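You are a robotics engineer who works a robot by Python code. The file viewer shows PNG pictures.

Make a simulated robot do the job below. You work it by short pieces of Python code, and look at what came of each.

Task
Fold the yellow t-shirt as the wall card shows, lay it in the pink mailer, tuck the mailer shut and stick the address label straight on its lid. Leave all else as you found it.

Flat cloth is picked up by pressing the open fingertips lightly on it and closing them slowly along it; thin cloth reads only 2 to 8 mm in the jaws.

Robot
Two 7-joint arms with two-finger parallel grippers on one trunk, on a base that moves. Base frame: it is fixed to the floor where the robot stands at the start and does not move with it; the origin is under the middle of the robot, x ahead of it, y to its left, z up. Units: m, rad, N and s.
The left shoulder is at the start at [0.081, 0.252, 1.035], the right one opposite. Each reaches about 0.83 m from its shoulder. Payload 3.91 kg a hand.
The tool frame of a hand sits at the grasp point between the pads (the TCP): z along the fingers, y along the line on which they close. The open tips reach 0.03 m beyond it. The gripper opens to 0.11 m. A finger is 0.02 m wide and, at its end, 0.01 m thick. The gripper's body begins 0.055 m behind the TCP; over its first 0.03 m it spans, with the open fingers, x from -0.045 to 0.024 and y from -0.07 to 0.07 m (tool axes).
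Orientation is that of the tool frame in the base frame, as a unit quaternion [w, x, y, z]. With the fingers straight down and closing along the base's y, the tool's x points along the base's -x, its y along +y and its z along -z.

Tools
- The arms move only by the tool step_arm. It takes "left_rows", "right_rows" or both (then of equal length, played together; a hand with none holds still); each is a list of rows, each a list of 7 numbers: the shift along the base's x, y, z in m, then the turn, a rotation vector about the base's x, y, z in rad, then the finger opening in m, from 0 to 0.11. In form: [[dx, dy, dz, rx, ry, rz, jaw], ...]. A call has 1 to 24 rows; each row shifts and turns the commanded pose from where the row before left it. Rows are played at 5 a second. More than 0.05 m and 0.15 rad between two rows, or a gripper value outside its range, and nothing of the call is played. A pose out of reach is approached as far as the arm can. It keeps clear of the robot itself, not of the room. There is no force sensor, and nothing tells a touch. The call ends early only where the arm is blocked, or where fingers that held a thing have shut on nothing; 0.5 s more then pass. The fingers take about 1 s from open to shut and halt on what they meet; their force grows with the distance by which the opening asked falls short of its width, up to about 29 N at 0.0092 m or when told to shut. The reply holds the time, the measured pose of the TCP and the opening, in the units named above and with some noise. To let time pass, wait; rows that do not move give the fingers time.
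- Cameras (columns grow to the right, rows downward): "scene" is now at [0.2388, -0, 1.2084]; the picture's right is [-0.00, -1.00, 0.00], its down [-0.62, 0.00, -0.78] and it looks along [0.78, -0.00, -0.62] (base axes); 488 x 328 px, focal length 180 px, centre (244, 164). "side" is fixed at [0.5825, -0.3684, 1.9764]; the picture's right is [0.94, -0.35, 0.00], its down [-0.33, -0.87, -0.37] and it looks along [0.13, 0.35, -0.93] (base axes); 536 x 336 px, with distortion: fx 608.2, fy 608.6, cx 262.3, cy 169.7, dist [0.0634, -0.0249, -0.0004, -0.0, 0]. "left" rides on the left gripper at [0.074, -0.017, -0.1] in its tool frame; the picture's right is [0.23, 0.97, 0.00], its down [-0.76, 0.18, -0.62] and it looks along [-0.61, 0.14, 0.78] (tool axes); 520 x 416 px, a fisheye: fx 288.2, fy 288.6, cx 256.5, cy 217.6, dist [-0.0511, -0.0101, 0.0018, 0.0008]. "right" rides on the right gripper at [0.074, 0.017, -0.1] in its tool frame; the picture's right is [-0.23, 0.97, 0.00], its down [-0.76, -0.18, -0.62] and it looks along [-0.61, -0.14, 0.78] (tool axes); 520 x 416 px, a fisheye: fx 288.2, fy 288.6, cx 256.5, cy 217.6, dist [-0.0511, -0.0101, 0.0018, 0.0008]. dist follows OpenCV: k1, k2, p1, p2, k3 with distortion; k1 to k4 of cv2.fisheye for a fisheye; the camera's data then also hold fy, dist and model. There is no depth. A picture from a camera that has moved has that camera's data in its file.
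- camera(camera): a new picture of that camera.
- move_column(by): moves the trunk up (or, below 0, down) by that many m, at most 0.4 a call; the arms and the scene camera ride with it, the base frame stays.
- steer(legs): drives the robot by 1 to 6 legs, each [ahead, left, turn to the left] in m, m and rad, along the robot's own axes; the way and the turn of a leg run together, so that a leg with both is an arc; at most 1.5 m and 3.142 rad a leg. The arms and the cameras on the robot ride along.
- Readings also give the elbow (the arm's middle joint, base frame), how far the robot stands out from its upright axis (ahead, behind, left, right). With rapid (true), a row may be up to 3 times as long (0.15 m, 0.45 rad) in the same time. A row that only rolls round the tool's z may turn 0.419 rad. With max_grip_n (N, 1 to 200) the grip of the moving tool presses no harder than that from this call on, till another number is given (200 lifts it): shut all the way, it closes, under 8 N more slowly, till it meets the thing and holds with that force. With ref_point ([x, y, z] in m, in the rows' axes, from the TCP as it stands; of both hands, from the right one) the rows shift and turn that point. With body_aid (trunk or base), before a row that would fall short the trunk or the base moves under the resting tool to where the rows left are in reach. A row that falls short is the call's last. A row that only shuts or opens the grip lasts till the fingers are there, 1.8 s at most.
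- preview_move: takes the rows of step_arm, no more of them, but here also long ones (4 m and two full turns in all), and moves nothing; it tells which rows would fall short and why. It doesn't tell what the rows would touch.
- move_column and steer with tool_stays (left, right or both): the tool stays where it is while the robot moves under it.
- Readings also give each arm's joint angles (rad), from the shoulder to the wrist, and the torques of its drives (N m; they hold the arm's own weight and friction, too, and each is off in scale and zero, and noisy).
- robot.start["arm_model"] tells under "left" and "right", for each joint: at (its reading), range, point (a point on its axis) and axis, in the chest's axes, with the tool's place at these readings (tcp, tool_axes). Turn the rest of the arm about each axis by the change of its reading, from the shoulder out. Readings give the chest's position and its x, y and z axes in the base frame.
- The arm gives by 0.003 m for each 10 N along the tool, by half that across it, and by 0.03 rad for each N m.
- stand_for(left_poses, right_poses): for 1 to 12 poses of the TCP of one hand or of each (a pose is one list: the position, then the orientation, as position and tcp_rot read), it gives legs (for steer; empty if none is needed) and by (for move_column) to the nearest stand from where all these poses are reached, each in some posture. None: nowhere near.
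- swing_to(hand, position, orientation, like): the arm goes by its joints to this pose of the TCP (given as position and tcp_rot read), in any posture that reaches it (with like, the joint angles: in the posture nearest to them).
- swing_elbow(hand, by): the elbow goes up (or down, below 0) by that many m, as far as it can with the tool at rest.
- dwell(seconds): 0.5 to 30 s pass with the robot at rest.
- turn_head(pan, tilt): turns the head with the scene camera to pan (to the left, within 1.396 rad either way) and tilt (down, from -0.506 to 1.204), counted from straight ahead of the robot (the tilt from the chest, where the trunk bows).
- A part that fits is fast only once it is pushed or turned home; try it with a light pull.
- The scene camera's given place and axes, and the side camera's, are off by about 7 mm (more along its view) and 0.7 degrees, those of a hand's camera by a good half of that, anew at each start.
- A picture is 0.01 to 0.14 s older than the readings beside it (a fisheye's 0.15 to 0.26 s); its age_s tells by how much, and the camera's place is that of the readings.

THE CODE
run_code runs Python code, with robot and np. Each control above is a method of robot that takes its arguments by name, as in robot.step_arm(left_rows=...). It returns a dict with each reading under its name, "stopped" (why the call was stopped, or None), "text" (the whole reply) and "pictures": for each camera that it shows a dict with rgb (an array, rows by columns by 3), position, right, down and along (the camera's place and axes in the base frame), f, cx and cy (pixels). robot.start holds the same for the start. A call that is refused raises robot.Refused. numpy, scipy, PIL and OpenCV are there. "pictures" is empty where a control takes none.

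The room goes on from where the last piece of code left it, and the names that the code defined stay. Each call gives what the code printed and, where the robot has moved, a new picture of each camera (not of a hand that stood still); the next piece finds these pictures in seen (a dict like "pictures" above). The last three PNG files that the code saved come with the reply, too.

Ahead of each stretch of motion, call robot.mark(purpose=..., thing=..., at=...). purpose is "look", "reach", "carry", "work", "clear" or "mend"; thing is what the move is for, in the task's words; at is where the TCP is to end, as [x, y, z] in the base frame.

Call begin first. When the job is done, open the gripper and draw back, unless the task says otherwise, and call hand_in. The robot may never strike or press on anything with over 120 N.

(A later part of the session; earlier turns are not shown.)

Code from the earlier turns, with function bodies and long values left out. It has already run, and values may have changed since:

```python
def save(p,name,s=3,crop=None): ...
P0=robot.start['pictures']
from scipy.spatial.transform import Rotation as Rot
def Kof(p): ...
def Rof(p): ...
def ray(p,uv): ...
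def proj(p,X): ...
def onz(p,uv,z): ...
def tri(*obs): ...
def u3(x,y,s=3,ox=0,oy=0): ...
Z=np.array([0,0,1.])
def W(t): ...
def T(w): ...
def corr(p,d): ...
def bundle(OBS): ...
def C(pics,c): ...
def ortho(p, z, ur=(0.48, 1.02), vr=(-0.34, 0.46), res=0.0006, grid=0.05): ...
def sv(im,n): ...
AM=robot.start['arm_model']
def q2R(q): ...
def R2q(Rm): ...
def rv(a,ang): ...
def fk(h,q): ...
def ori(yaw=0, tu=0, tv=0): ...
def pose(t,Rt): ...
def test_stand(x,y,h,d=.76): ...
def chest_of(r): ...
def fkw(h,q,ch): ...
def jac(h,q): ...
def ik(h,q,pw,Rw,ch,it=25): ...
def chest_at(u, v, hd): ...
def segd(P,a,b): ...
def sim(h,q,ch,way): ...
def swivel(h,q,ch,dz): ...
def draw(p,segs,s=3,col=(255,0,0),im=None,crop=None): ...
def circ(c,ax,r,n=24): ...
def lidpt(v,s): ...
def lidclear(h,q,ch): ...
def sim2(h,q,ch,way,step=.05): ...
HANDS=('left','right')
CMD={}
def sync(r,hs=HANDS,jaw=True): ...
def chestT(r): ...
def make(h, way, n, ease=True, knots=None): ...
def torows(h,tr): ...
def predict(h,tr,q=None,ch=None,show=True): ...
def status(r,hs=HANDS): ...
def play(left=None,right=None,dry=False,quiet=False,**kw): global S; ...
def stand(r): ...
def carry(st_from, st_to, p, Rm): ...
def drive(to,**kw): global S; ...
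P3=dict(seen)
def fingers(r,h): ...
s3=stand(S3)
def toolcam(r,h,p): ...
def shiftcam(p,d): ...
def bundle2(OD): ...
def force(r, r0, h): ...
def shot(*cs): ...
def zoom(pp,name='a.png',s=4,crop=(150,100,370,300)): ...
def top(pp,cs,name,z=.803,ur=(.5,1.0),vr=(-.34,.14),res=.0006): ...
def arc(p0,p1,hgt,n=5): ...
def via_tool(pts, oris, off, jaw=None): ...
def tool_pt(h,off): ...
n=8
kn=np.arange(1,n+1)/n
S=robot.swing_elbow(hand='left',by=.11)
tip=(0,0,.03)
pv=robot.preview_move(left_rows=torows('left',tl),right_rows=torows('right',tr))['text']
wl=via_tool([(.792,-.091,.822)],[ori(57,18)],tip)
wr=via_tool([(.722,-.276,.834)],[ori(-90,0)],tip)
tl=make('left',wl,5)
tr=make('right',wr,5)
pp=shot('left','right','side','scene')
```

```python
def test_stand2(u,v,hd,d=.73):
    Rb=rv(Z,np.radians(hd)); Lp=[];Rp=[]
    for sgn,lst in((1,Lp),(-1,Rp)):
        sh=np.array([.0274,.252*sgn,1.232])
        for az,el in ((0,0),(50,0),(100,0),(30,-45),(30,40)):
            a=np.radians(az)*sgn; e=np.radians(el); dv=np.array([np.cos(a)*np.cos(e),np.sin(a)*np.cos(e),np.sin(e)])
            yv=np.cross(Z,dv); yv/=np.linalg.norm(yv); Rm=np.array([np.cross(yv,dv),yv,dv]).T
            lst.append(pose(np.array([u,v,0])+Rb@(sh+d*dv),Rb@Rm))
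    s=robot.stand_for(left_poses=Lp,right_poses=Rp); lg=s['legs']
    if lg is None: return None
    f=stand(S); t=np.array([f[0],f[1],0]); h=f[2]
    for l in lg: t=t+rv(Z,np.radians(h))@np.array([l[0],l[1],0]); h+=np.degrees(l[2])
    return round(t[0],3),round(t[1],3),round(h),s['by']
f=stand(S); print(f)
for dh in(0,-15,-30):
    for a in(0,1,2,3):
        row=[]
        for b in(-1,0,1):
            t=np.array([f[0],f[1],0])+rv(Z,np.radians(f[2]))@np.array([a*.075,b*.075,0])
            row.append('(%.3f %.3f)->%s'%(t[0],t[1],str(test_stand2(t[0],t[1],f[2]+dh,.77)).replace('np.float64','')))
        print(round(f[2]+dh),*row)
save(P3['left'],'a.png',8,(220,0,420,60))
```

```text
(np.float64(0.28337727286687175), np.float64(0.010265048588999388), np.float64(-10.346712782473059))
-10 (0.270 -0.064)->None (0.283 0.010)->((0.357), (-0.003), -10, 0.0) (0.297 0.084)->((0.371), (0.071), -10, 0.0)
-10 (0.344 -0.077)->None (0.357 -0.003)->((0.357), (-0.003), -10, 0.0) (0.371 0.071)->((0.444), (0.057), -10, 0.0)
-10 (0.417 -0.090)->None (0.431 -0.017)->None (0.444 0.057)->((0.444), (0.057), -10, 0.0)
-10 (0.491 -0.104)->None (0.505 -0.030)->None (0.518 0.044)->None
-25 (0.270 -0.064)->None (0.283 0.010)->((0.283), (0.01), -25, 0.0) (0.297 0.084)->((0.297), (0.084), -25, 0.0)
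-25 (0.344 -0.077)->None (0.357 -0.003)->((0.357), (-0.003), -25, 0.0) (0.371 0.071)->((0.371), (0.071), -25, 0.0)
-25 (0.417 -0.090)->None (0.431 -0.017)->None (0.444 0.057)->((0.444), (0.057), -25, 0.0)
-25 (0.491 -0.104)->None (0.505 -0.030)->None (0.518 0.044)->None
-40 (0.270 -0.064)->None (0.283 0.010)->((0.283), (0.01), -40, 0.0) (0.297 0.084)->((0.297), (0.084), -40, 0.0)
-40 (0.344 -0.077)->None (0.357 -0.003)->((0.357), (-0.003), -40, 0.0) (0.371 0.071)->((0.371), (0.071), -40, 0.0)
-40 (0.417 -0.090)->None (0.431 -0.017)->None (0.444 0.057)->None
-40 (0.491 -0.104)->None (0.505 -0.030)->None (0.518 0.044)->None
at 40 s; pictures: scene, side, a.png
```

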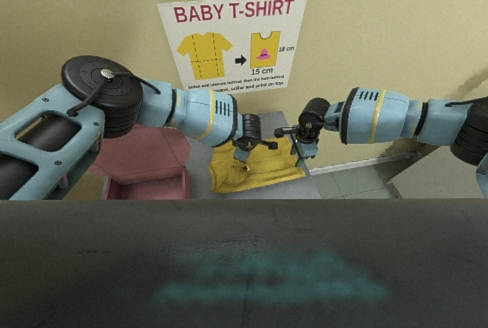

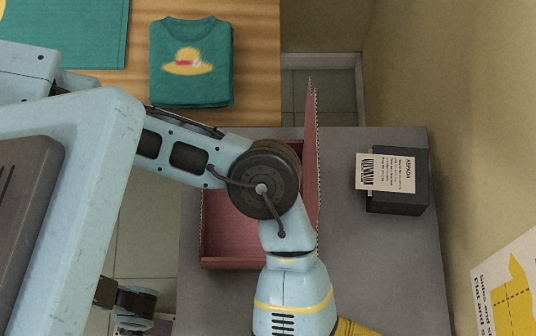

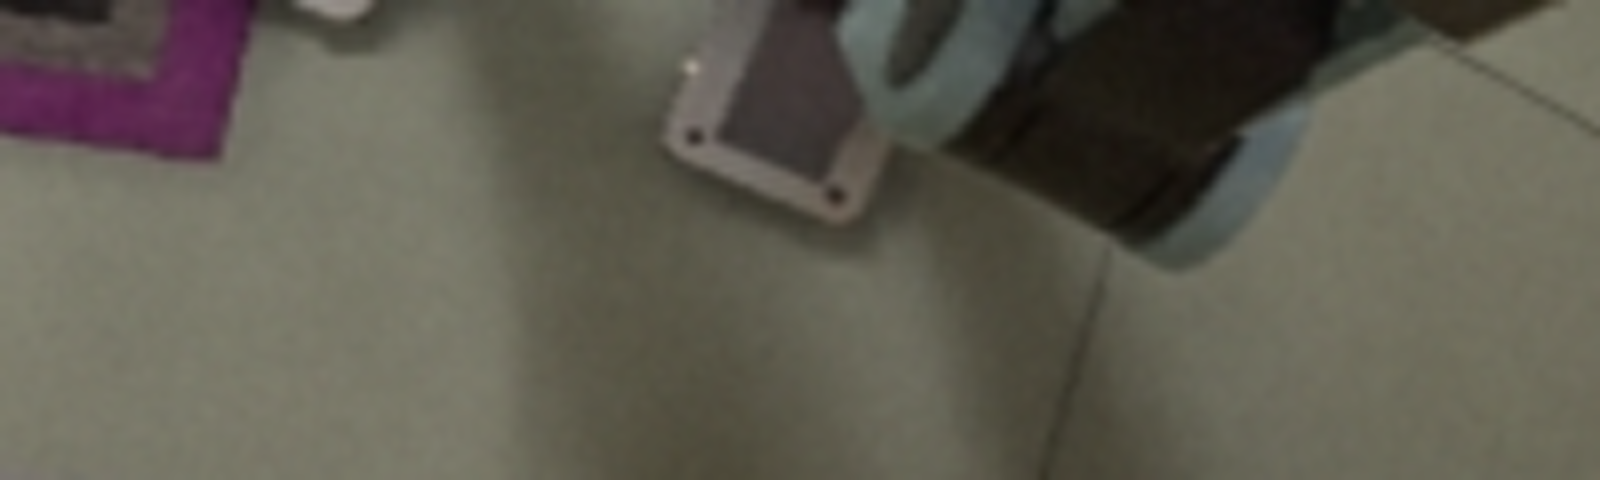

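```python
for z in(.35,.45,.55):
    print(z,[(rv(Z,-np.radians(s3[2]))@(T(onz(C(P3,'left'),x,z))-[s3[0],s3[1],0]))[:2].round(3) for x in[(367.5,34),(334,18),(384,14)]], onz(C(P0,'side'),(34,267),z)[:2])
def tilt_about_y(Rm,deg): return Rm@rv([0,1,0],np.radians(deg))
print(tilt_about_y(ori(57),-15)[:,2])
def ride(h,q,f,to):
    cl=9
    for a in np.linspace(0,1,9):
        st=np.array(f)*(1-a)+np.array(to)*a; cl=min(cl,lidclear(h,q,chest_at(*st)))
    return cl
ch=chestT(S)
ql=sim2('left',S['left_joint angles'],ch,[((.76,-.06,.94),ori(57,10))])[3]
qr=sim2('right',S['right_joint angles'],ch,[((.76,-.2,.94),ori(-90,0))])[3]
for B in[(.36,0,-22),(.38,0,-25),(.40,0,-22),(.40,0,-28),(.42,.01,-25)]:
  cb=chest_at(*B)
  for tl_ in(0,-15):
    out=[]
    for dz in(0.0,.05):
        q=swivel('left',ql,ch,dz); c1_=ride('left',q,f,B)
        R0=tilt_about_y(ori(57),tl_)
        a=sim2('left',q,cb,[((.9,-.058,.88),R0),((.9,-.058,.831),R0)])
        b=sim2('left',a[3],cb,[((.81,-.05,.90),ori(90,20)),((.715,-.05,.855),ori(123,40))])
        out.append('ride %.3f in %.3f fold %.3f err %.3f mg %.2f'%(c1_,a[0],b[0],max(a[1],b[1]),min(a[2],b[2])))
    print(B,tl_,out)
  for tv in(0,-15):
    a=sim2('right',qr,cb,[((.845,-.275,.831),ori(-90,0,tv)),((.76,-.275,.845),ori(-90,45))]); print('   R',tv,'err %.3f mg %.2f'%(a[1],a[2]))
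```

```text
0.35 [array([0.084, 0.196]), array([0.092, 0.104]), array([0.005, 0.208])] [0.1323 0.1937]
0.45 [array([0.1  , 0.162]), array([0.108, 0.083]), array([0.033, 0.172])] [0.16   0.1591]
0.55 [array([0.116, 0.127]), array([0.123, 0.062]), array([0.06 , 0.136])] [0.1876 0.1245]
[ 0.141   0.2171 -0.9659]
(0.36, 0, -22) 0 ['ride 0.045 in -0.003 fold -0.030 err 0.000 mg 0.31', 'ride 0.075 in 0.015 fold 0.026 err 0.000 mg 0.00']
(0.36, 0, -22) -15 ['ride 0.045 in 0.003 fold -0.024 err 0.000 mg 0.28', 'ride 0.075 in 0.035 fold 0.046 err 0.000 mg 0.00']
   R 0 err 0.027 mg 0.00
   R -15 err 0.028 mg 0.00
(0.38, 0, -25) 0 ['ride 0.045 in 0.018 fold -0.025 err 0.000 mg 0.27', 'ride 0.075 in 0.041 fold 0.047 err 0.000 mg 0.00']
(0.38, 0, -25) -15 ['ride 0.045 in 0.025 fold -0.017 err 0.000 mg 0.27', 'ride 0.075 in 0.056 fold 0.051 err 0.000 mg 0.00']
   R 0 err 0.030 mg 0.00
   R -15 err 0.031 mg 0.00
(0.4, 0, -22) 0 ['ride 0.042 in 0.017 fold -0.026 err 0.000 mg 0.25', 'ride 0.075 in 0.045 fold 0.051 err 0.000 mg 0.00']
(0.4, 0, -22) -15 ['ride 0.042 in 0.024 fold -0.018 err 0.000 mg 0.27', 'ride 0.075 in 0.055 fold 0.056 err 0.000 mg 0.00']
   R 0 err 0.047 mg 0.00
   R -15 err 0.049 mg 0.00
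(0.4, 0, -28) 0 ['ride 0.045 in 0.027 fold -0.024 err 0.000 mg 0.18', 'ride 0.075 in 0.056 fold 0.037 err 0.000 mg 0.00']
(0.4, 0, -28) -15 ['ride 0.045 in 0.033 fold -0.014 err 0.000 mg 0.21', 'ride 0.075 in 0.061 fold 0.043 err 0.000 mg 0.00']
   R 0 err 0.032 mg 0.00
   R -15 err 0.033 mg 0.00
(0.42, 0.01, -25) 0 ['ride 0.041 in 0.025 fold -0.023 err 0.000 mg 0.20', 'ride 0.075 in 0.054 fold 0.049 err 0.000 mg 0.00']
(0.42, 0.01, -25) -15 ['ride 0.041 in 0.030 fold -0.013 err 0.000 mg 0.23', 'ride 0.075 in 0.059 fold 0.056 err 0.000 mg 0.00']
   R 0 err 0.047 mg 0.00
   R -15 err 0.049 mg 0.00
at 40 s; pictures: none, as the robot has not moved
```

```python
def ikrow(h,q,p,Rm,ch,k=.6,m=.35):
    rg=np.array(AM[h]['range']); q,e=ik(h,q,p,Rm,ch)
    g=np.maximum(0,rg[:,0]+m-q)-np.maximum(0,q-rg[:,1]+m)
    if np.abs(g).max()>0:
        nv=np.linalg.svd(jac(h,q)[0])[2][-1]; q,e=ik(h,q+k*nv*(nv@g),p,Rm,ch)
    return q,e
def predict(h,tr,q=None,ch=None,show=True,k=.6,full=False):
    q=np.array(S[h+'_joint angles'] if q is None else q); ch=chestT(S) if ch is None else ch; rg=np.array(AM[h]['range']); cl=mg=9; em=0; st=0; Q=[]
    for p,Rm,j in tr:
        qn,e=ikrow(h,q,p,Rm,ch,k); st=max(st,np.abs(qn-q).max()); q=qn; Q.append(q); em=max(em,e); cl=min(cl,lidclear(h,q,ch)); mg=min(mg,(q-rg[:,0]).min(),(rg[:,1]-q).min())
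    if show: print(h,'q',q.round(2),'err %.4f margin %.2f lid %.3f step %.2f'%(em,mg,cl,st),'elbow',fkw(h,q,ch)[2][3].round(2))
    return (Q,cl,em,mg) if full else Q
def mk(h,start,way,n,**kw):
    old=CMD[h]; CMD[h]=[np.array(start[0],float),start[1],start[2] if len(start)>2 else 0.]
    try: return make(h,way,n,**kw)
    finally: CMD[h]=old
t1=mk('left',((.542,-.0547,.951),ori()),[((.557,-.052,.875),ori(),0),((.558,-.052,.8375),None,None)],9)
t2=mk('left',((.567,-.043,.831),ori(123)),via_tool(arc((.567,-.043,.801),(.722,-.046,.823),.048,n),[ori(123-66*k,12*k) for k in kn],tip),14,knots=kn)
for k in(.3,.6,1,1.5):
    print(k,predict('left',t1,[2.2,-.07,-2.17,2.1,-1.51,.86,-.95],show=False,k=k)[-1].round(2),predict('left',t2,[1.83,-.01,-2.28,1.91,-1.83,.89,1.19],show=False,k=k)[-1].round(2))
print('actual [1.87 -0.07 -2.3 ...]  [1.85 0.09 -2.23 ...]')
```

```text
0.3 [ 1.91 -0.1  -2.33  1.91 -1.77  0.82 -0.91] [ 1.91  0.04 -2.31  1.65 -1.78  0.88 -0.24]
0.6 [ 1.87 -0.07 -2.3   1.91 -1.79  0.87 -0.92] [ 1.89  0.06 -2.27  1.65 -1.81  0.92 -0.25]
1 [ 1.85 -0.05 -2.27  1.91 -1.81  0.9  -0.93] [ 1.87  0.08 -2.25  1.65 -1.83  0.95 -0.26]
1.5 [ 1.83 -0.03 -2.25  1.91 -1.82  0.93 -0.94] [ 1.85  0.09 -2.23  1.65 -1.84  0.96 -0.26]
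actual [1.87 -0.07 -2.3 ...]  [1.85 0.09 -2.23 ...]
at 40 s; pictures: none, as the robot has not moved
```

```python
def slerp(a,b,k): return Rot.from_rotvec(Rot.from_matrix(b@a.T).as_rotvec()*k).as_matrix()@a
res=[]
for B in[(.36,0,-22),(.38,0,-28),(.41,0,-22),(.41,0,-30),(.43,.01,-27),(.33,0,-15),(.38,0,-10)]:
  cb=chest_at(*B)
  q0=swivel('left',ql,ch,.06)
  for tl_ in(0,-15):
    R0=tilt_about_y(ori(57),tl_); p,Rm,_=fkw('left',q0,cb)
    t=mk('left',(p,Rm),[((.9,-.058,.88),R0,0),((.9,-.058,.831),R0,0)],10); Q,c_in,e_in,_=predict('left',t,q0,cb,False,1,True)
    for tu,tv in[(0,0),(15,0),(30,0),(15,15),(30,20),(45,25)]:
        R1=ori(123,tu,tv)
        t=mk('left',((.89,-.052,.831),R0),via_tool(arc((.89,-.052,.801),(.732,-.052,.835),.05,n),[slerp(R0,R1,k) for k in kn],tip),14,knots=kn)
        Q2,c,e,mg=predict('left',t,Q[-1],cb,False,1,True)
        res.append((min(c,c_in),B,tl_,tu,tv,round(c_in,3),round(c,3),round(max(e,e_in),4),round(mg,2)))
res.sort(reverse=True)
for r_ in res[:22]: print(r_[1:])
for B in[(.38,0,-28),(.41,0,-22),(.41,0,-30),(.43,.01,-27)]:
  cb=chest_at(*B); p,Rm,_=fkw('right',qr,cb)
  for tu in(25,35,45):
    t=mk('right',(p,Rm),[((.845,-.275,.88),ori(-90),0),((.845,-.275,.831),None,0)],10); Q,_,e0,m0=predict('right',t,qr,cb,False,1,True)
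    t=mk('right',((.835,-.275,.831),ori(-90)),via_tool(arc((.835,-.275,.801),(.79,-.275,.82),.012,n),[ori(-90,tu*k) for k in kn],tip),14,knots=kn)
    Q2,_,e,mg=predict('right',t,Q[-1],cb,False,1,True); print(B,tu,round(e0,4),round(m0,2),round(e,4),round(mg,2),Q[-1].round(2),Q2[-1].round(2))
```

```text
((0.43, 0.01, -27), -15, 45, 25, np.float64(0.028), np.float64(0.03), np.float64(0.0001), np.float64(0.16))
((0.41, 0, -30), -15, 45, 25, np.float64(0.027), np.float64(0.029), np.float64(0.0001), np.float64(0.18))
((0.41, 0, -22), 0, 15, 15, np.float64(0.026), np.float64(0.03), np.float64(0.0001), np.float64(0.33))
((0.38, 0, -28), 0, 15, 15, np.float64(0.026), np.float64(0.029), np.float64(0.0001), np.float64(0.33))
((0.43, 0.01, -27), 0, 45, 25, np.float64(0.03), np.float64(0.025), np.float64(0.0001), np.float64(0.16))
((0.41, 0, -22), 0, 45, 25, np.float64(0.026), np.float64(0.023), np.float64(0.0001), np.float64(0.16))
((0.41, 0, -30), 0, 45, 25, np.float64(0.029), np.float64(0.023), np.float64(0.0001), np.float64(0.18))
((0.43, 0.01, -27), 0, 15, 15, np.float64(0.03), np.float64(0.022), np.float64(0.0001), np.float64(0.33))
((0.41, 0, -22), -15, 45, 25, np.float64(0.022), np.float64(0.026), np.float64(0.0001), np.float64(0.16))
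((0.41, 0, -22), -15, 15, 15, np.float64(0.022), np.float64(0.026), np.float64(0.0), np.float64(0.33))
((0.38, 0, -28), -15, 45, 25, np.float64(0.022), np.float64(0.026), np.float64(0.0001), np.float64(0.21))
((0.38, 0, -28), -15, 15, 15, np.float64(0.022), np.float64(0.023), np.float64(0.0001), np.float64(0.33))
((0.41, 0, -30), -15, 30, 20, np.float64(0.027), np.float64(0.022), np.float64(0.0001), np.float64(0.33))
((0.38, 0, -28), -15, 30, 20, np.float64(0.022), np.float64(0.021), np.float64(0.0001), np.float64(0.33))
((0.41, 0, -22), 0, 30, 20, np.float64(0.026), np.float64(0.021), np.float64(0.0001), np.float64(0.32))
((0.41, 0, -22), -15, 30, 20, np.float64(0.022), np.float64(0.02), np.float64(0.0001), np.float64(0.32))
((0.43, 0.01, -27), -15, 15, 15, np.float64(0.028), np.float64(0.02), np.float64(0.0001), np.float64(0.33))
((0.43, 0.01, -27), 0, 0, 0, np.float64(0.03), np.float64(0.019), np.float64(0.0001), np.float64(0.33))
((0.43, 0.01, -27), -15, 30, 20, np.float64(0.028), np.float64(0.019), np.float64(0.0001), np.float64(0.32))
((0.38, 0, -28), 0, 30, 20, np.float64(0.026), np.float64(0.019), np.float64(0.0001), np.float64(0.33))
((0.41, 0, -30), 0, 15, 15, np.float64(0.029), np.float64(0.019), np.float64(0.0001), np.float64(0.33))
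((0.41, 0, -30), 0, 30, 20, np.float64(0.029), np.float64(0.018), np.float64(0.0001), np.float64(0.32))
(0.38, 0, -28) 25 0.0 0.44 0.0001 0.49 [ 1.55  0.04 -1.84  0.93 -1.62  1.19 -1.12] [ 1.6   0.42 -1.95  1.72 -2.29  0.92 -0.44]
(0.38, 0, -28) 35 0.0 0.44 0.0001 0.25 [ 1.55  0.04 -1.84  0.93 -1.62  1.19 -1.12] [ 1.53  0.48 -1.94  1.8  -2.62  0.89 -0.26]
(0.38, 0, -28) 45 0.0 0.44 0.0183 0.0 [ 1.55  0.04 -1.84  0.93 -1.62  1.19 -1.12] [ 1.31  0.56 -1.76  1.85 -2.86  0.91 -0.25]
(0.41, 0, -22) 25 0.0001 0.69 0.0001 0.44 [ 1.59  0.29 -1.88  1.29 -1.69  1.15 -0.89] [ 1.58  0.61 -1.96  1.93 -2.42  0.99 -0.29]
(0.41, 0, -22) 35 0.0001 0.69 0.0001 0.12 [ 1.59  0.29 -1.88  1.29 -1.69  1.15 -0.89] [ 1.49  0.66 -1.95  1.99 -2.74  0.98 -0.15]
(0.41, 0, -22) 45 0.0001 0.69 0.046 0.0 [ 1.59  0.29 -1.88  1.29 -1.69  1.15 -0.89] [ 1.07  0.75 -1.56  2.03 -2.86  1.02 -0.32]
(0.41, 0, -30) 25 0.0002 0.49 0.0001 0.52 [ 1.57  0.09 -1.86  1.09 -1.66  1.18 -1.04] [ 1.59  0.44 -1.95  1.8  -2.34  0.95 -0.41]
(0.41, 0, -30) 35 0.0002 0.49 0.0001 0.2 [ 1.57  0.09 -1.86  1.09 -1.66  1.18 -1.04] [ 1.51  0.5  -1.95  1.88 -2.66  0.92 -0.24]
(0.41, 0, -30) 45 0.0002 0.49 0.0263 0.0 [ 1.57  0.09 -1.86  1.09 -1.66  1.18 -1.04] [ 1.2   0.6  -1.67  1.92 -2.86  0.95 -0.35]
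(0.43, 0.01, -27) 25 0.0001 0.64 0.0001 0.45 [ 1.59  0.24 -1.88  1.28 -1.7   1.16 -0.94] [ 1.58  0.57 -1.96  1.92 -2.41  0.97 -0.35]
(0.43, 0.01, -27) 35 0.0001 0.64 0.0001 0.14 [ 1.59  0.24 -1.88  1.28 -1.7   1.16 -0.94] [ 1.48  0.63 -1.94  1.98 -2.73  0.96 -0.22]
(0.43, 0.01, -27) 45 0.0001 0.64 0.0365 0.0 [ 1.59  0.24 -1.88  1.28 -1.7   1.16 -0.94] [ 0.95  0.71 -1.41  2.02 -2.86  0.99 -0.51]
at 40 s; pictures: none, as the robot has not moved
```

```python
B=(.405,.003,-26)
robot.mark(purpose='reach',thing='far sleeve and hem corner of the yellow t-shirt',at=list(W([.9,-.058,.831])))
tl=make('left',[((.775,-.075,.885),ori(57,14),.04),((.765,-.035,.945),ori(57,10),.034)],7)
tr=make('right',[((.73,-.25,.90),None,.036),((.76,-.17-.03,.95),ori(-80,0),.028)],7)
Ql=predict('left',tl,k=1); Qr=predict('right',tr,k=1); print('ride',ride('left',Ql[-1],stand(S),B))
for h,t in(('left',tl),('right',tr)): print(carry(B,stand(S),t[-1][0],t[-1][1])[0])
print(robot.preview_move(left_rows=torows('left',tl),right_rows=torows('right',tr))['text'])
```

```text
left q [ 2.    0.2  -2.11  1.63 -1.6   1.06 -0.53] err 0.0000 margin 0.37 lid 0.030 step 0.07 elbow [0.69 0.23 1.28]
right q [ 1.79  0.45 -1.81  1.53 -1.58  1.32 -0.84] err 0.0001 margin 0.67 lid 0.224 step 0.05 elbow [ 0.55 -0.42  1.22]
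ride 0.03594596887753514
[ 0.8565 -0.1705  0.945 ]
[ 0.8072 -0.3281  0.95  ]
every row is in reach
at 40 s; pictures: scene, side
```

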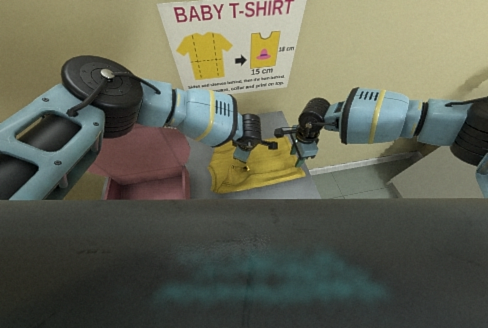

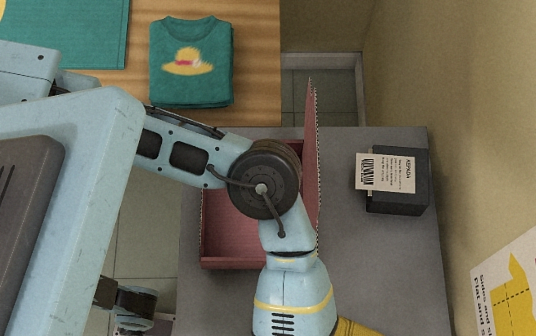

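```python
tl=make('left',[((.778,-.08,.885),ori(59,14),.04),((.77,-.055,.945),ori(64,10),.034)],6)
tr=make('right',[((.73,-.27,.90),None,.036),((.76,-.255,.945),ori(-80,0),.028)],6)
Ql=predict('left',tl,k=1); print('ride',ride('left',Ql[-1],stand(S),B))
play(tl,tr); P5=shot('left','right','scene')
drive(B); P6=shot('left','right','scene','side')
top(P5,['left','right'],'a.png',ur=(.6,1.0),z=.804); top(P6,['left','right'],'b.png',ur=(.6,1.0),z=.804); top(P5,['scene'],'c.png',ur=(.6,1.0),z=.804)
```

```text
left q [ 1.97  0.15 -2.09  1.55 -1.58  1.08 -0.44] err 0.0000 margin 0.37 lid 0.030 step 0.06 elbow [0.69 0.22 1.27]
ride 0.04113896306887049
left [ 0.7707 -0.0554  0.9447] off [ 0.7 -0.4 -0.3] rot [-0.3  0.1 -0.3] gap 0.0333 q [ 1.98  0.15 -2.09  1.56 -1.58  1.07 -0.44] tau [18.83, -0.04, 7.19, -3.43, 0.02, -0.12, -0.1] elb [0.69 0.22 1.27]
right [ 0.761  -0.2543  0.9454] off [1.  0.7 0.4] rot [ 0.  -0.2  0.2] gap 0.0277 q [ 1.8   0.56 -1.83  1.53 -1.58  1.3  -0.95] tau [25.0, 2.97, 3.94, -0.01, -0.13, -0.17, 0.11] elb [ 0.53 -0.45  1.22]
stand [  0.4075   0.002  -26.0458] None
left [ 0.8574 -0.1903  0.9443] off [0. 0. 0.] rot [0. 0. 0.] gap 0.0333 q [ 1.98  0.15 -2.09  1.55 -1.58  1.08 -0.44] tau [19.1, 0.49, 7.06, -3.03, 0.06, -0.2, -0.12] elb [0.85 0.09 1.27]
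right [ 0.7953 -0.38    0.9446] off [0. 0. 0.] rot [0. 0. 0.] gap 0.0277 q [ 1.8   0.56 -1.83  1.53 -1.58  1.3  -0.95] tau [25.8, 2.43, 4.21, -0.35, -0.02, -0.02, 0.06] elb [ 0.52 -0.5   1.22]
at 43 s; pictures: scene, right, left, side, a.png, b.png, c.png
```

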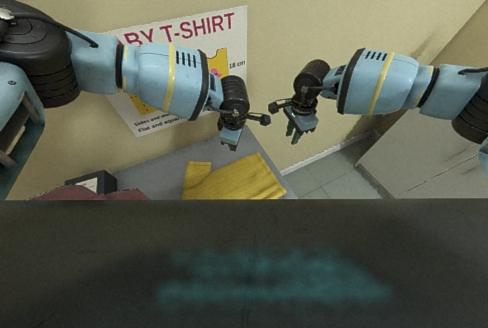

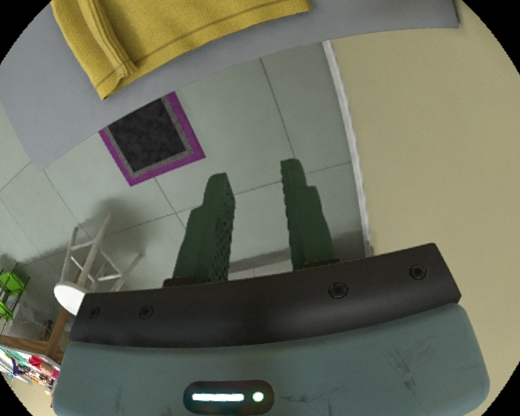

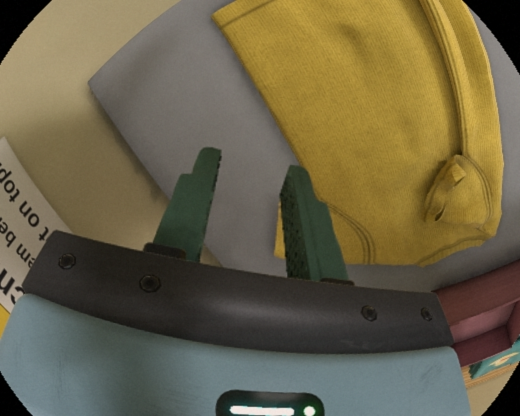

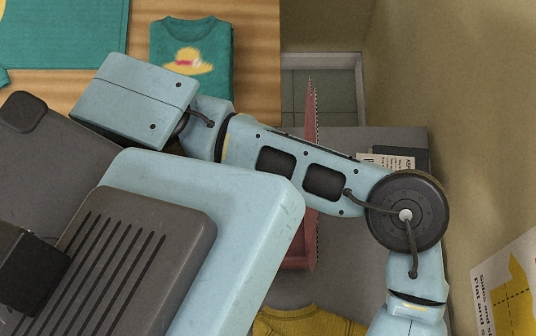

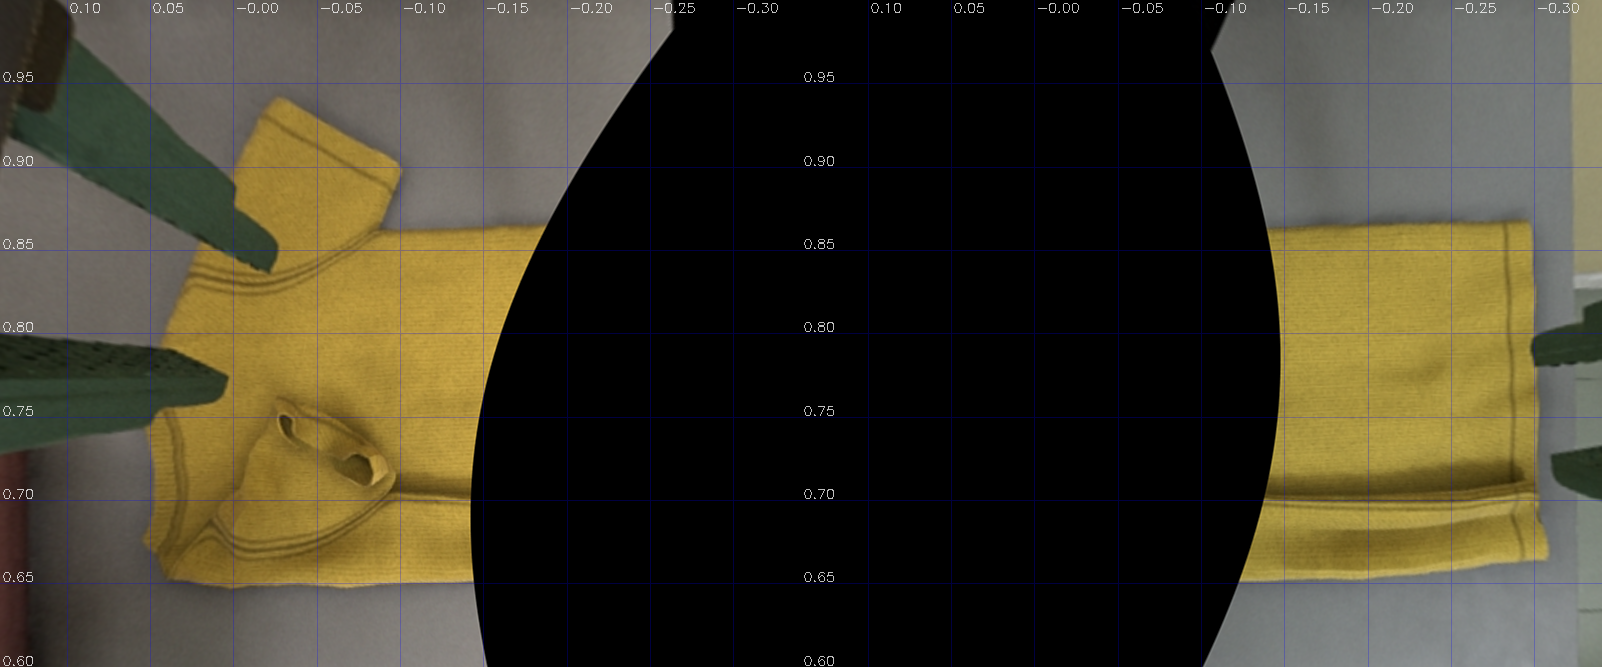

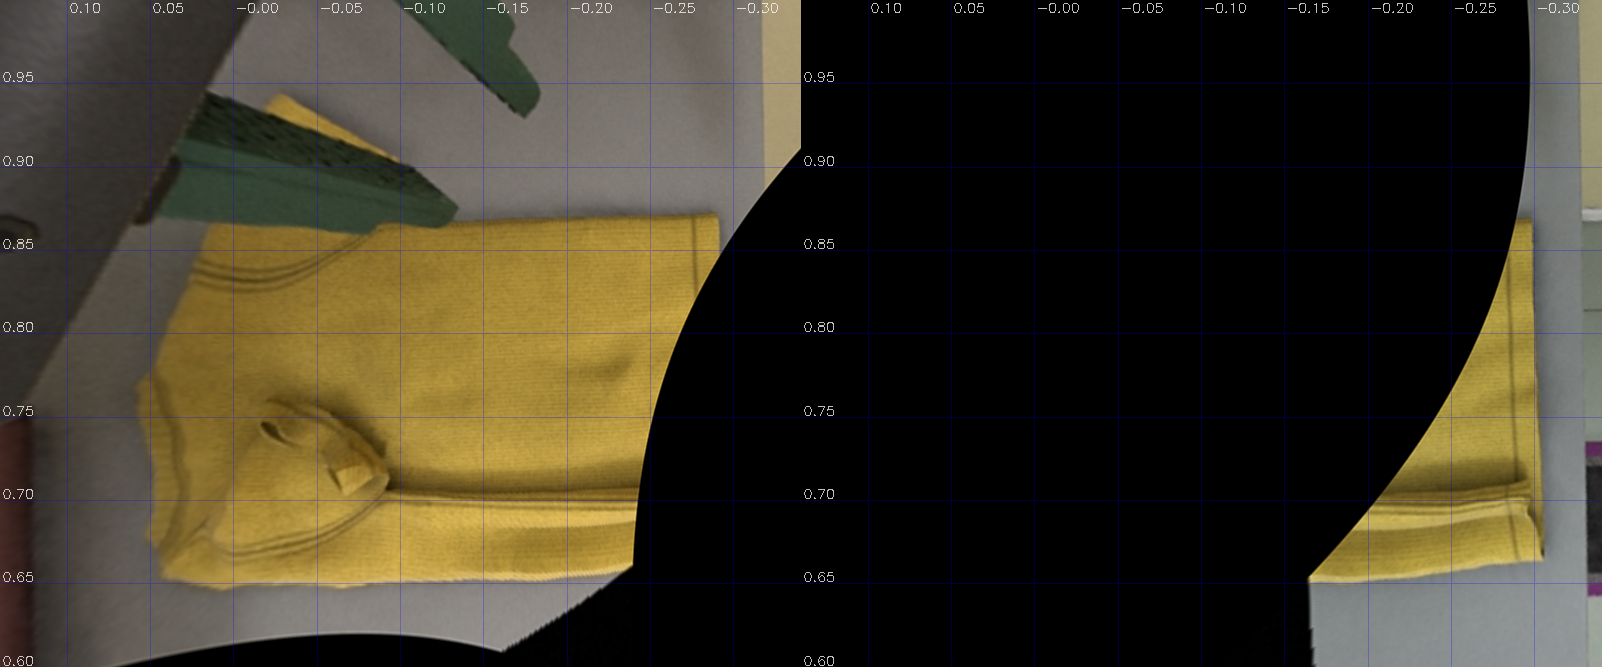

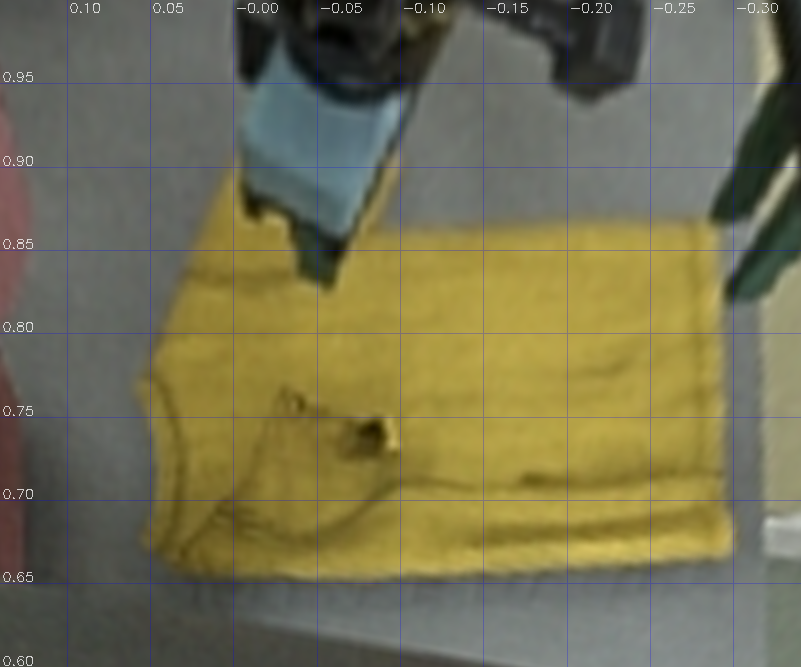

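```python
CMD['left'][2]=.0333; CMD['right'][2]=.0277
tl=make('left',[((.893,-.085,.90),ori(58,3),.030),((.906,-.050,.846),ori(60),.030)],9)
tr=make('right',[((.835,-.30,.90),ori(-91),None),((.847,-.276,.846),ori(-90),None)],9)
Ql,cl,e,mg=predict('left',tl,k=1,full=True); predict('right',tr,k=1)
for dz in(0,.04):
  q=swivel('left',Ql[-1],chestT(S),dz)
  for tu,tv in[(15,15),(30,20),(42,25)]:
    R0=ori(60); R1=ori(120,tu,tv)
    t=mk('left',((.895,-.044,.831),R0),via_tool(arc((.895,-.044,.801),(.714,-.044,.832),.055,n),[slerp(R0,R1,k) for k in kn],tip),15,knots=kn)
    print(dz,tu,tv,end=' '); predict('left',t,q,k=1)
if cl>.018:
    r0=play(tl,tr); pp=shot('left','right'); top(pp,['left','right'],'b.png',ur=(.7,1.0))
```

```text
left q [ 1.83  0.47 -2.21  1.59 -1.57  0.94 -0.53] err 0.0000 margin 0.36 lid 0.032 step 0.06 elbow [0.88 0.2  1.22]
right q [ 1.61  0.2  -1.87  1.21 -1.65  1.18 -0.97] err 0.0001 margin 0.60 lid 0.308 step 0.06 elbow [ 0.6  -0.41  1.15]
0 15 15 left q [ 1.78  0.11 -2.19  2.04 -1.88  1.4   1.39] err 0.0001 margin 0.34 lid 0.023 step 0.23 elbow [0.85 0.08 1.2 ]
0 30 20 left q [ 1.7  -0.04 -2.22  2.   -1.97  1.67  1.5 ] err 0.0000 margin 0.33 lid 0.020 step 0.24 elbow [0.82 0.04 1.17]
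0 42 25 left q [ 1.66 -0.19 -2.31  1.93 -1.98  1.82  1.54] err 0.0001 margin 0.19 lid 0.027 step 0.24 elbow [0.79 0.   1.16]
0.04 15 15 left q [ 1.8   0.09 -2.21  2.04 -1.87  1.39  1.4 ] err 0.0001 margin 0.17 lid 0.027 step 0.23 elbow [0.84 0.08 1.21]
0.04 30 20 left q [ 1.7  -0.05 -2.23  2.   -1.97  1.67  1.5 ] err 0.0001 margin 0.16 lid 0.022 step 0.23 elbow [0.82 0.04 1.18]
0.04 42 25 left q [ 1.66 -0.19 -2.31  1.93 -1.98  1.82  1.54] err 0.0001 margin 0.16 lid 0.030 step 0.24 elbow [0.79 0.   1.16]
left [ 0.906  -0.0504  0.8465] off [ 0.  -0.4  0.5] rot [ 0.1 -0.2 -0.1] gap 0.0302 q [ 1.83  0.47 -2.2   1.59 -1.58  0.94 -0.53] tau [17.58, -0.7, 6.56, -2.04, 0.1, -0.19, -0.02] elb [0.87 0.2  1.22]
right [ 0.8468 -0.2751  0.847 ] off [-0.2  0.9  1. ] rot [-0.2  0.1 -0.2] gap 0.0277 q [ 1.61  0.2  -1.86  1.21 -1.66  1.2  -0.96] tau [25.61, 2.3, 3.5, -0.11, -0.13, -0.18, 0.09] elb [ 0.6  -0.41  1.15]
at 45 s; pictures: scene, right, left, side, b.png
```

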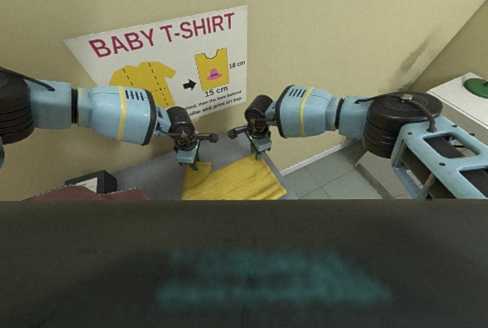

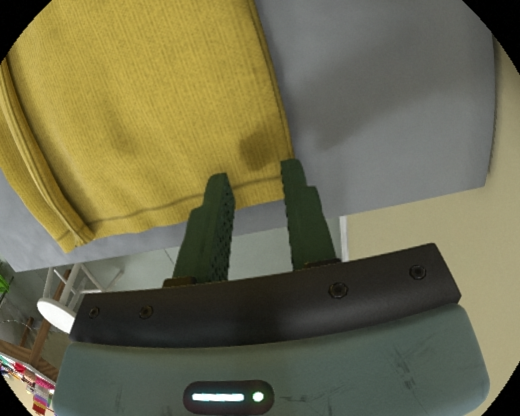

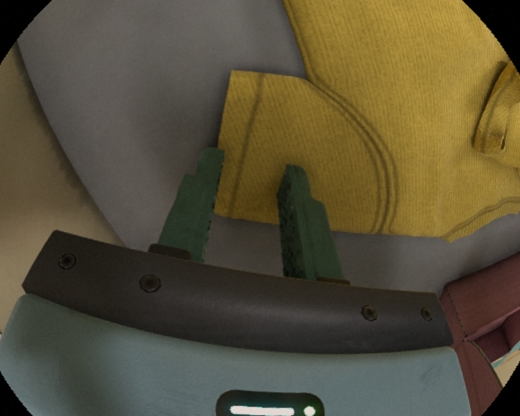

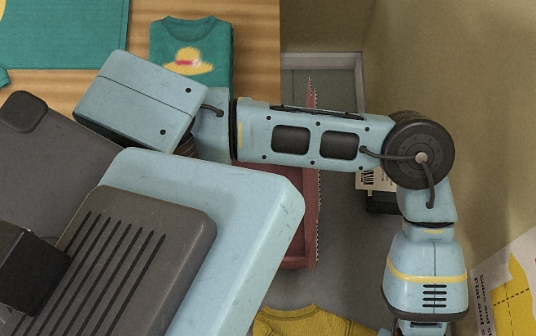

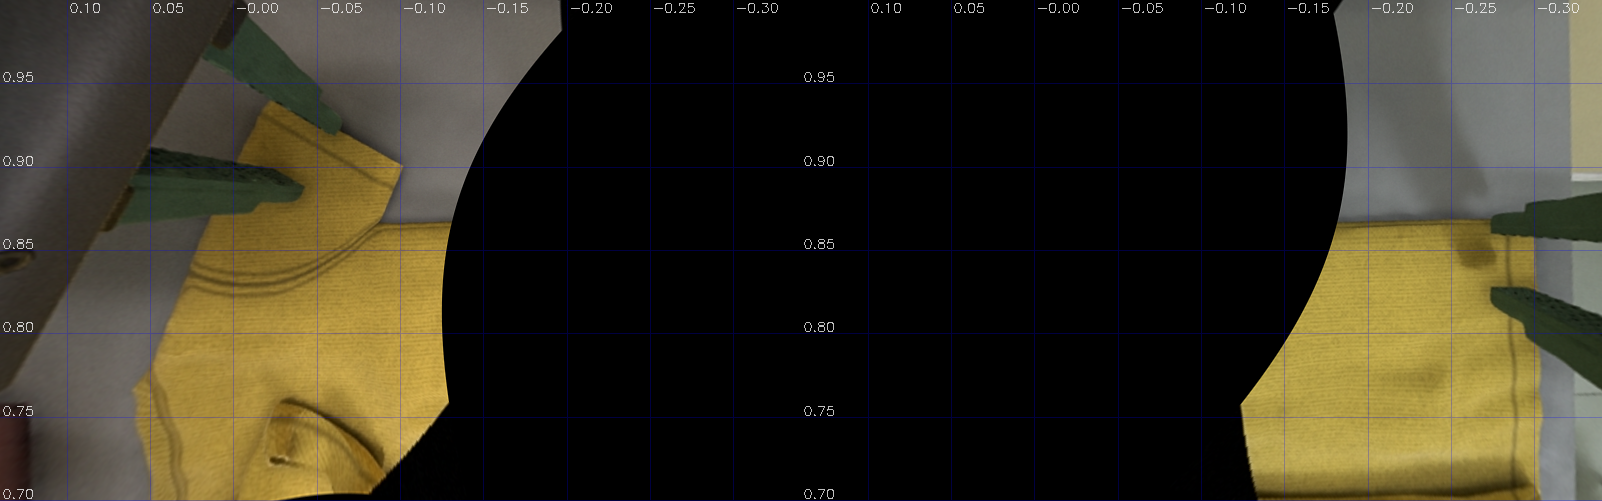

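```python
CMD['left'][2]=.0302
pl=np.array([.9065,-.050,.831]); pr=np.array([.8485,-.277,.8305])
r1=play(make('left',[(pl,None,None)],3),make('right',[(pr,None,None)],3)); print([force(r1,r0,h) for h in HANDS])
pp=shot('left','right'); zoom(pp)
```

```text
left [ 0.9056 -0.0499  0.8327] off [-0.9  0.1  1.7] rot [ 0.1 -0.2 -0.3] gap 0.0304 q [ 1.8   0.46 -2.21  1.56 -1.59  0.93 -0.53] tau [16.53, -0.63, 5.59, -1.98, 0.13, -0.25, -0.1] elb [0.87 0.19 1.21]
right [ 0.8478 -0.2758  0.8312] off [-0.7  1.2  0.7] rot [-0.2  0.1 -0.2] gap 0.0277 q [ 1.58  0.18 -1.86  1.16 -1.67  1.18 -0.98] tau [25.61, 2.1, 3.24, 0.17, -0.14, -0.18, 0.13] elb [ 0.6  -0.41  1.14]
[array([-0. , -0.4,  2.5]), array([ 0.5, -0.3, -0.2])]
at 47 s; pictures: scene, right, left, side, a.png
```

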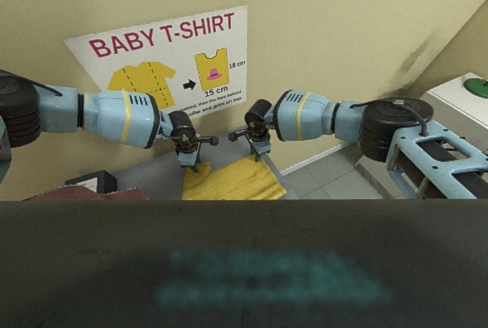

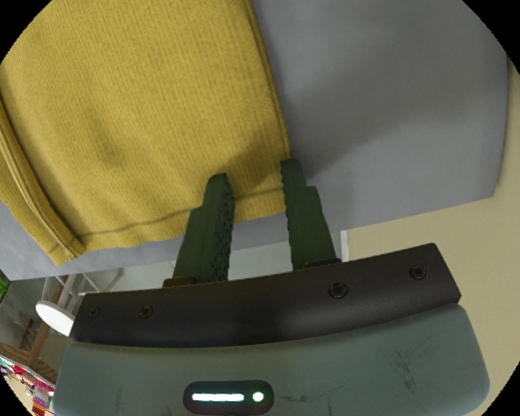

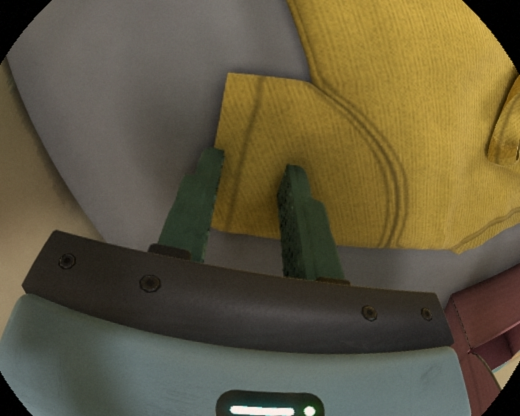

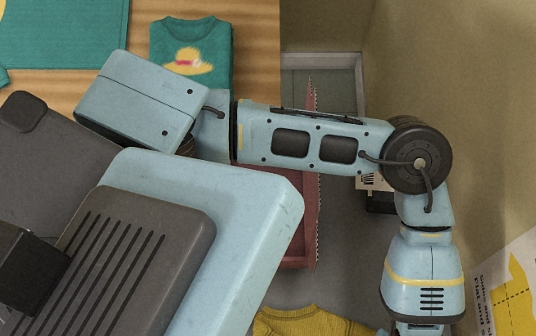

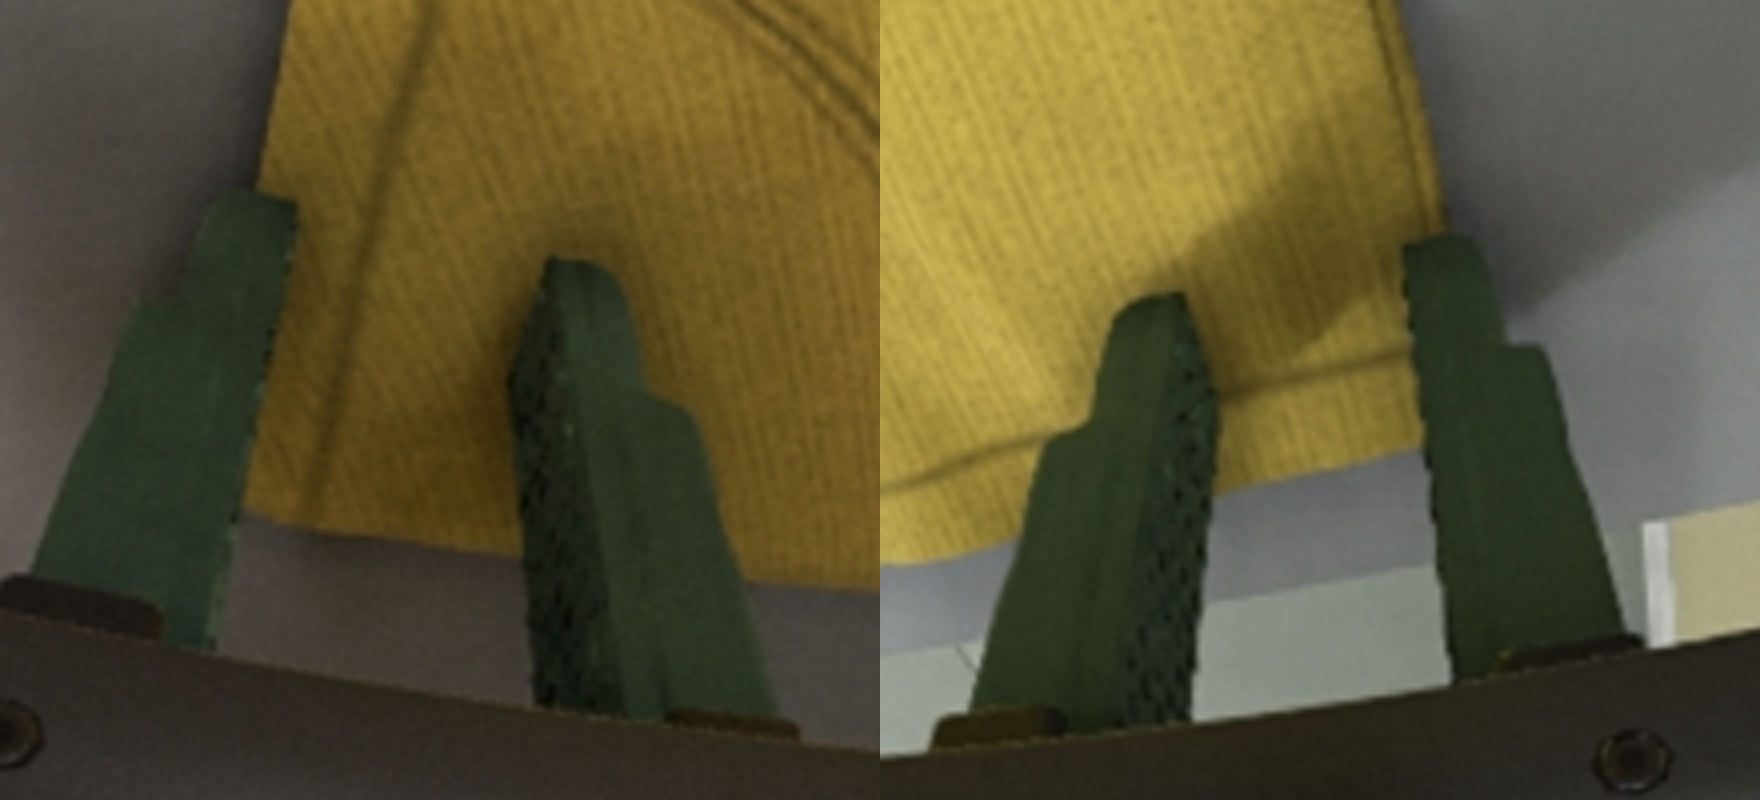

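```python
robot.mark(purpose='work',thing='far side and sleeve of the yellow t-shirt',at=list(W([.69,-.055,.85])))
nl=np.array([-.865,.503,0])
tl=make('left',[(pl+.0132*nl,None,0.)],6,ease=False); tr=make('right',[(pr+[-.002,0,-.001],None,.0231),(pr+[-.012,0,-.001],None,0.)],6,ease=False,knots=[1/6,1])
tl.append(tl[-1]); tr.append(tr[-1]); r2=play(tl,tr)
pp=shot('left','right'); zoom(pp); top(pp,['left','right'],'b.png',ur=(.66,1.0))
```

```text
left [ 0.8946 -0.0439  0.8325] off [-0.5 -0.5  1.5] rot [-0.2 -0.1  0.2] gap 0.0036 q [ 1.79  0.48 -2.19  1.61 -1.64  0.93 -0.48] tau [15.81, -0.36, 5.22, -1.39, 0.34, -0.08, -0.13] elb [0.87 0.2  1.21]
right [ 0.8357 -0.2764  0.83  ] off [-0.8  0.6  0.5] rot [-0.1  0.1 -0.3] gap 0.0046 q [ 1.58  0.22 -1.87  1.23 -1.69  1.17 -0.95] tau [25.48, 2.62, 3.1, 0.22, -0.1, -0.02, 0.09] elb [ 0.59 -0.42  1.14]
at 49 s; pictures: scene, right, left, side, a.png, b.png
```

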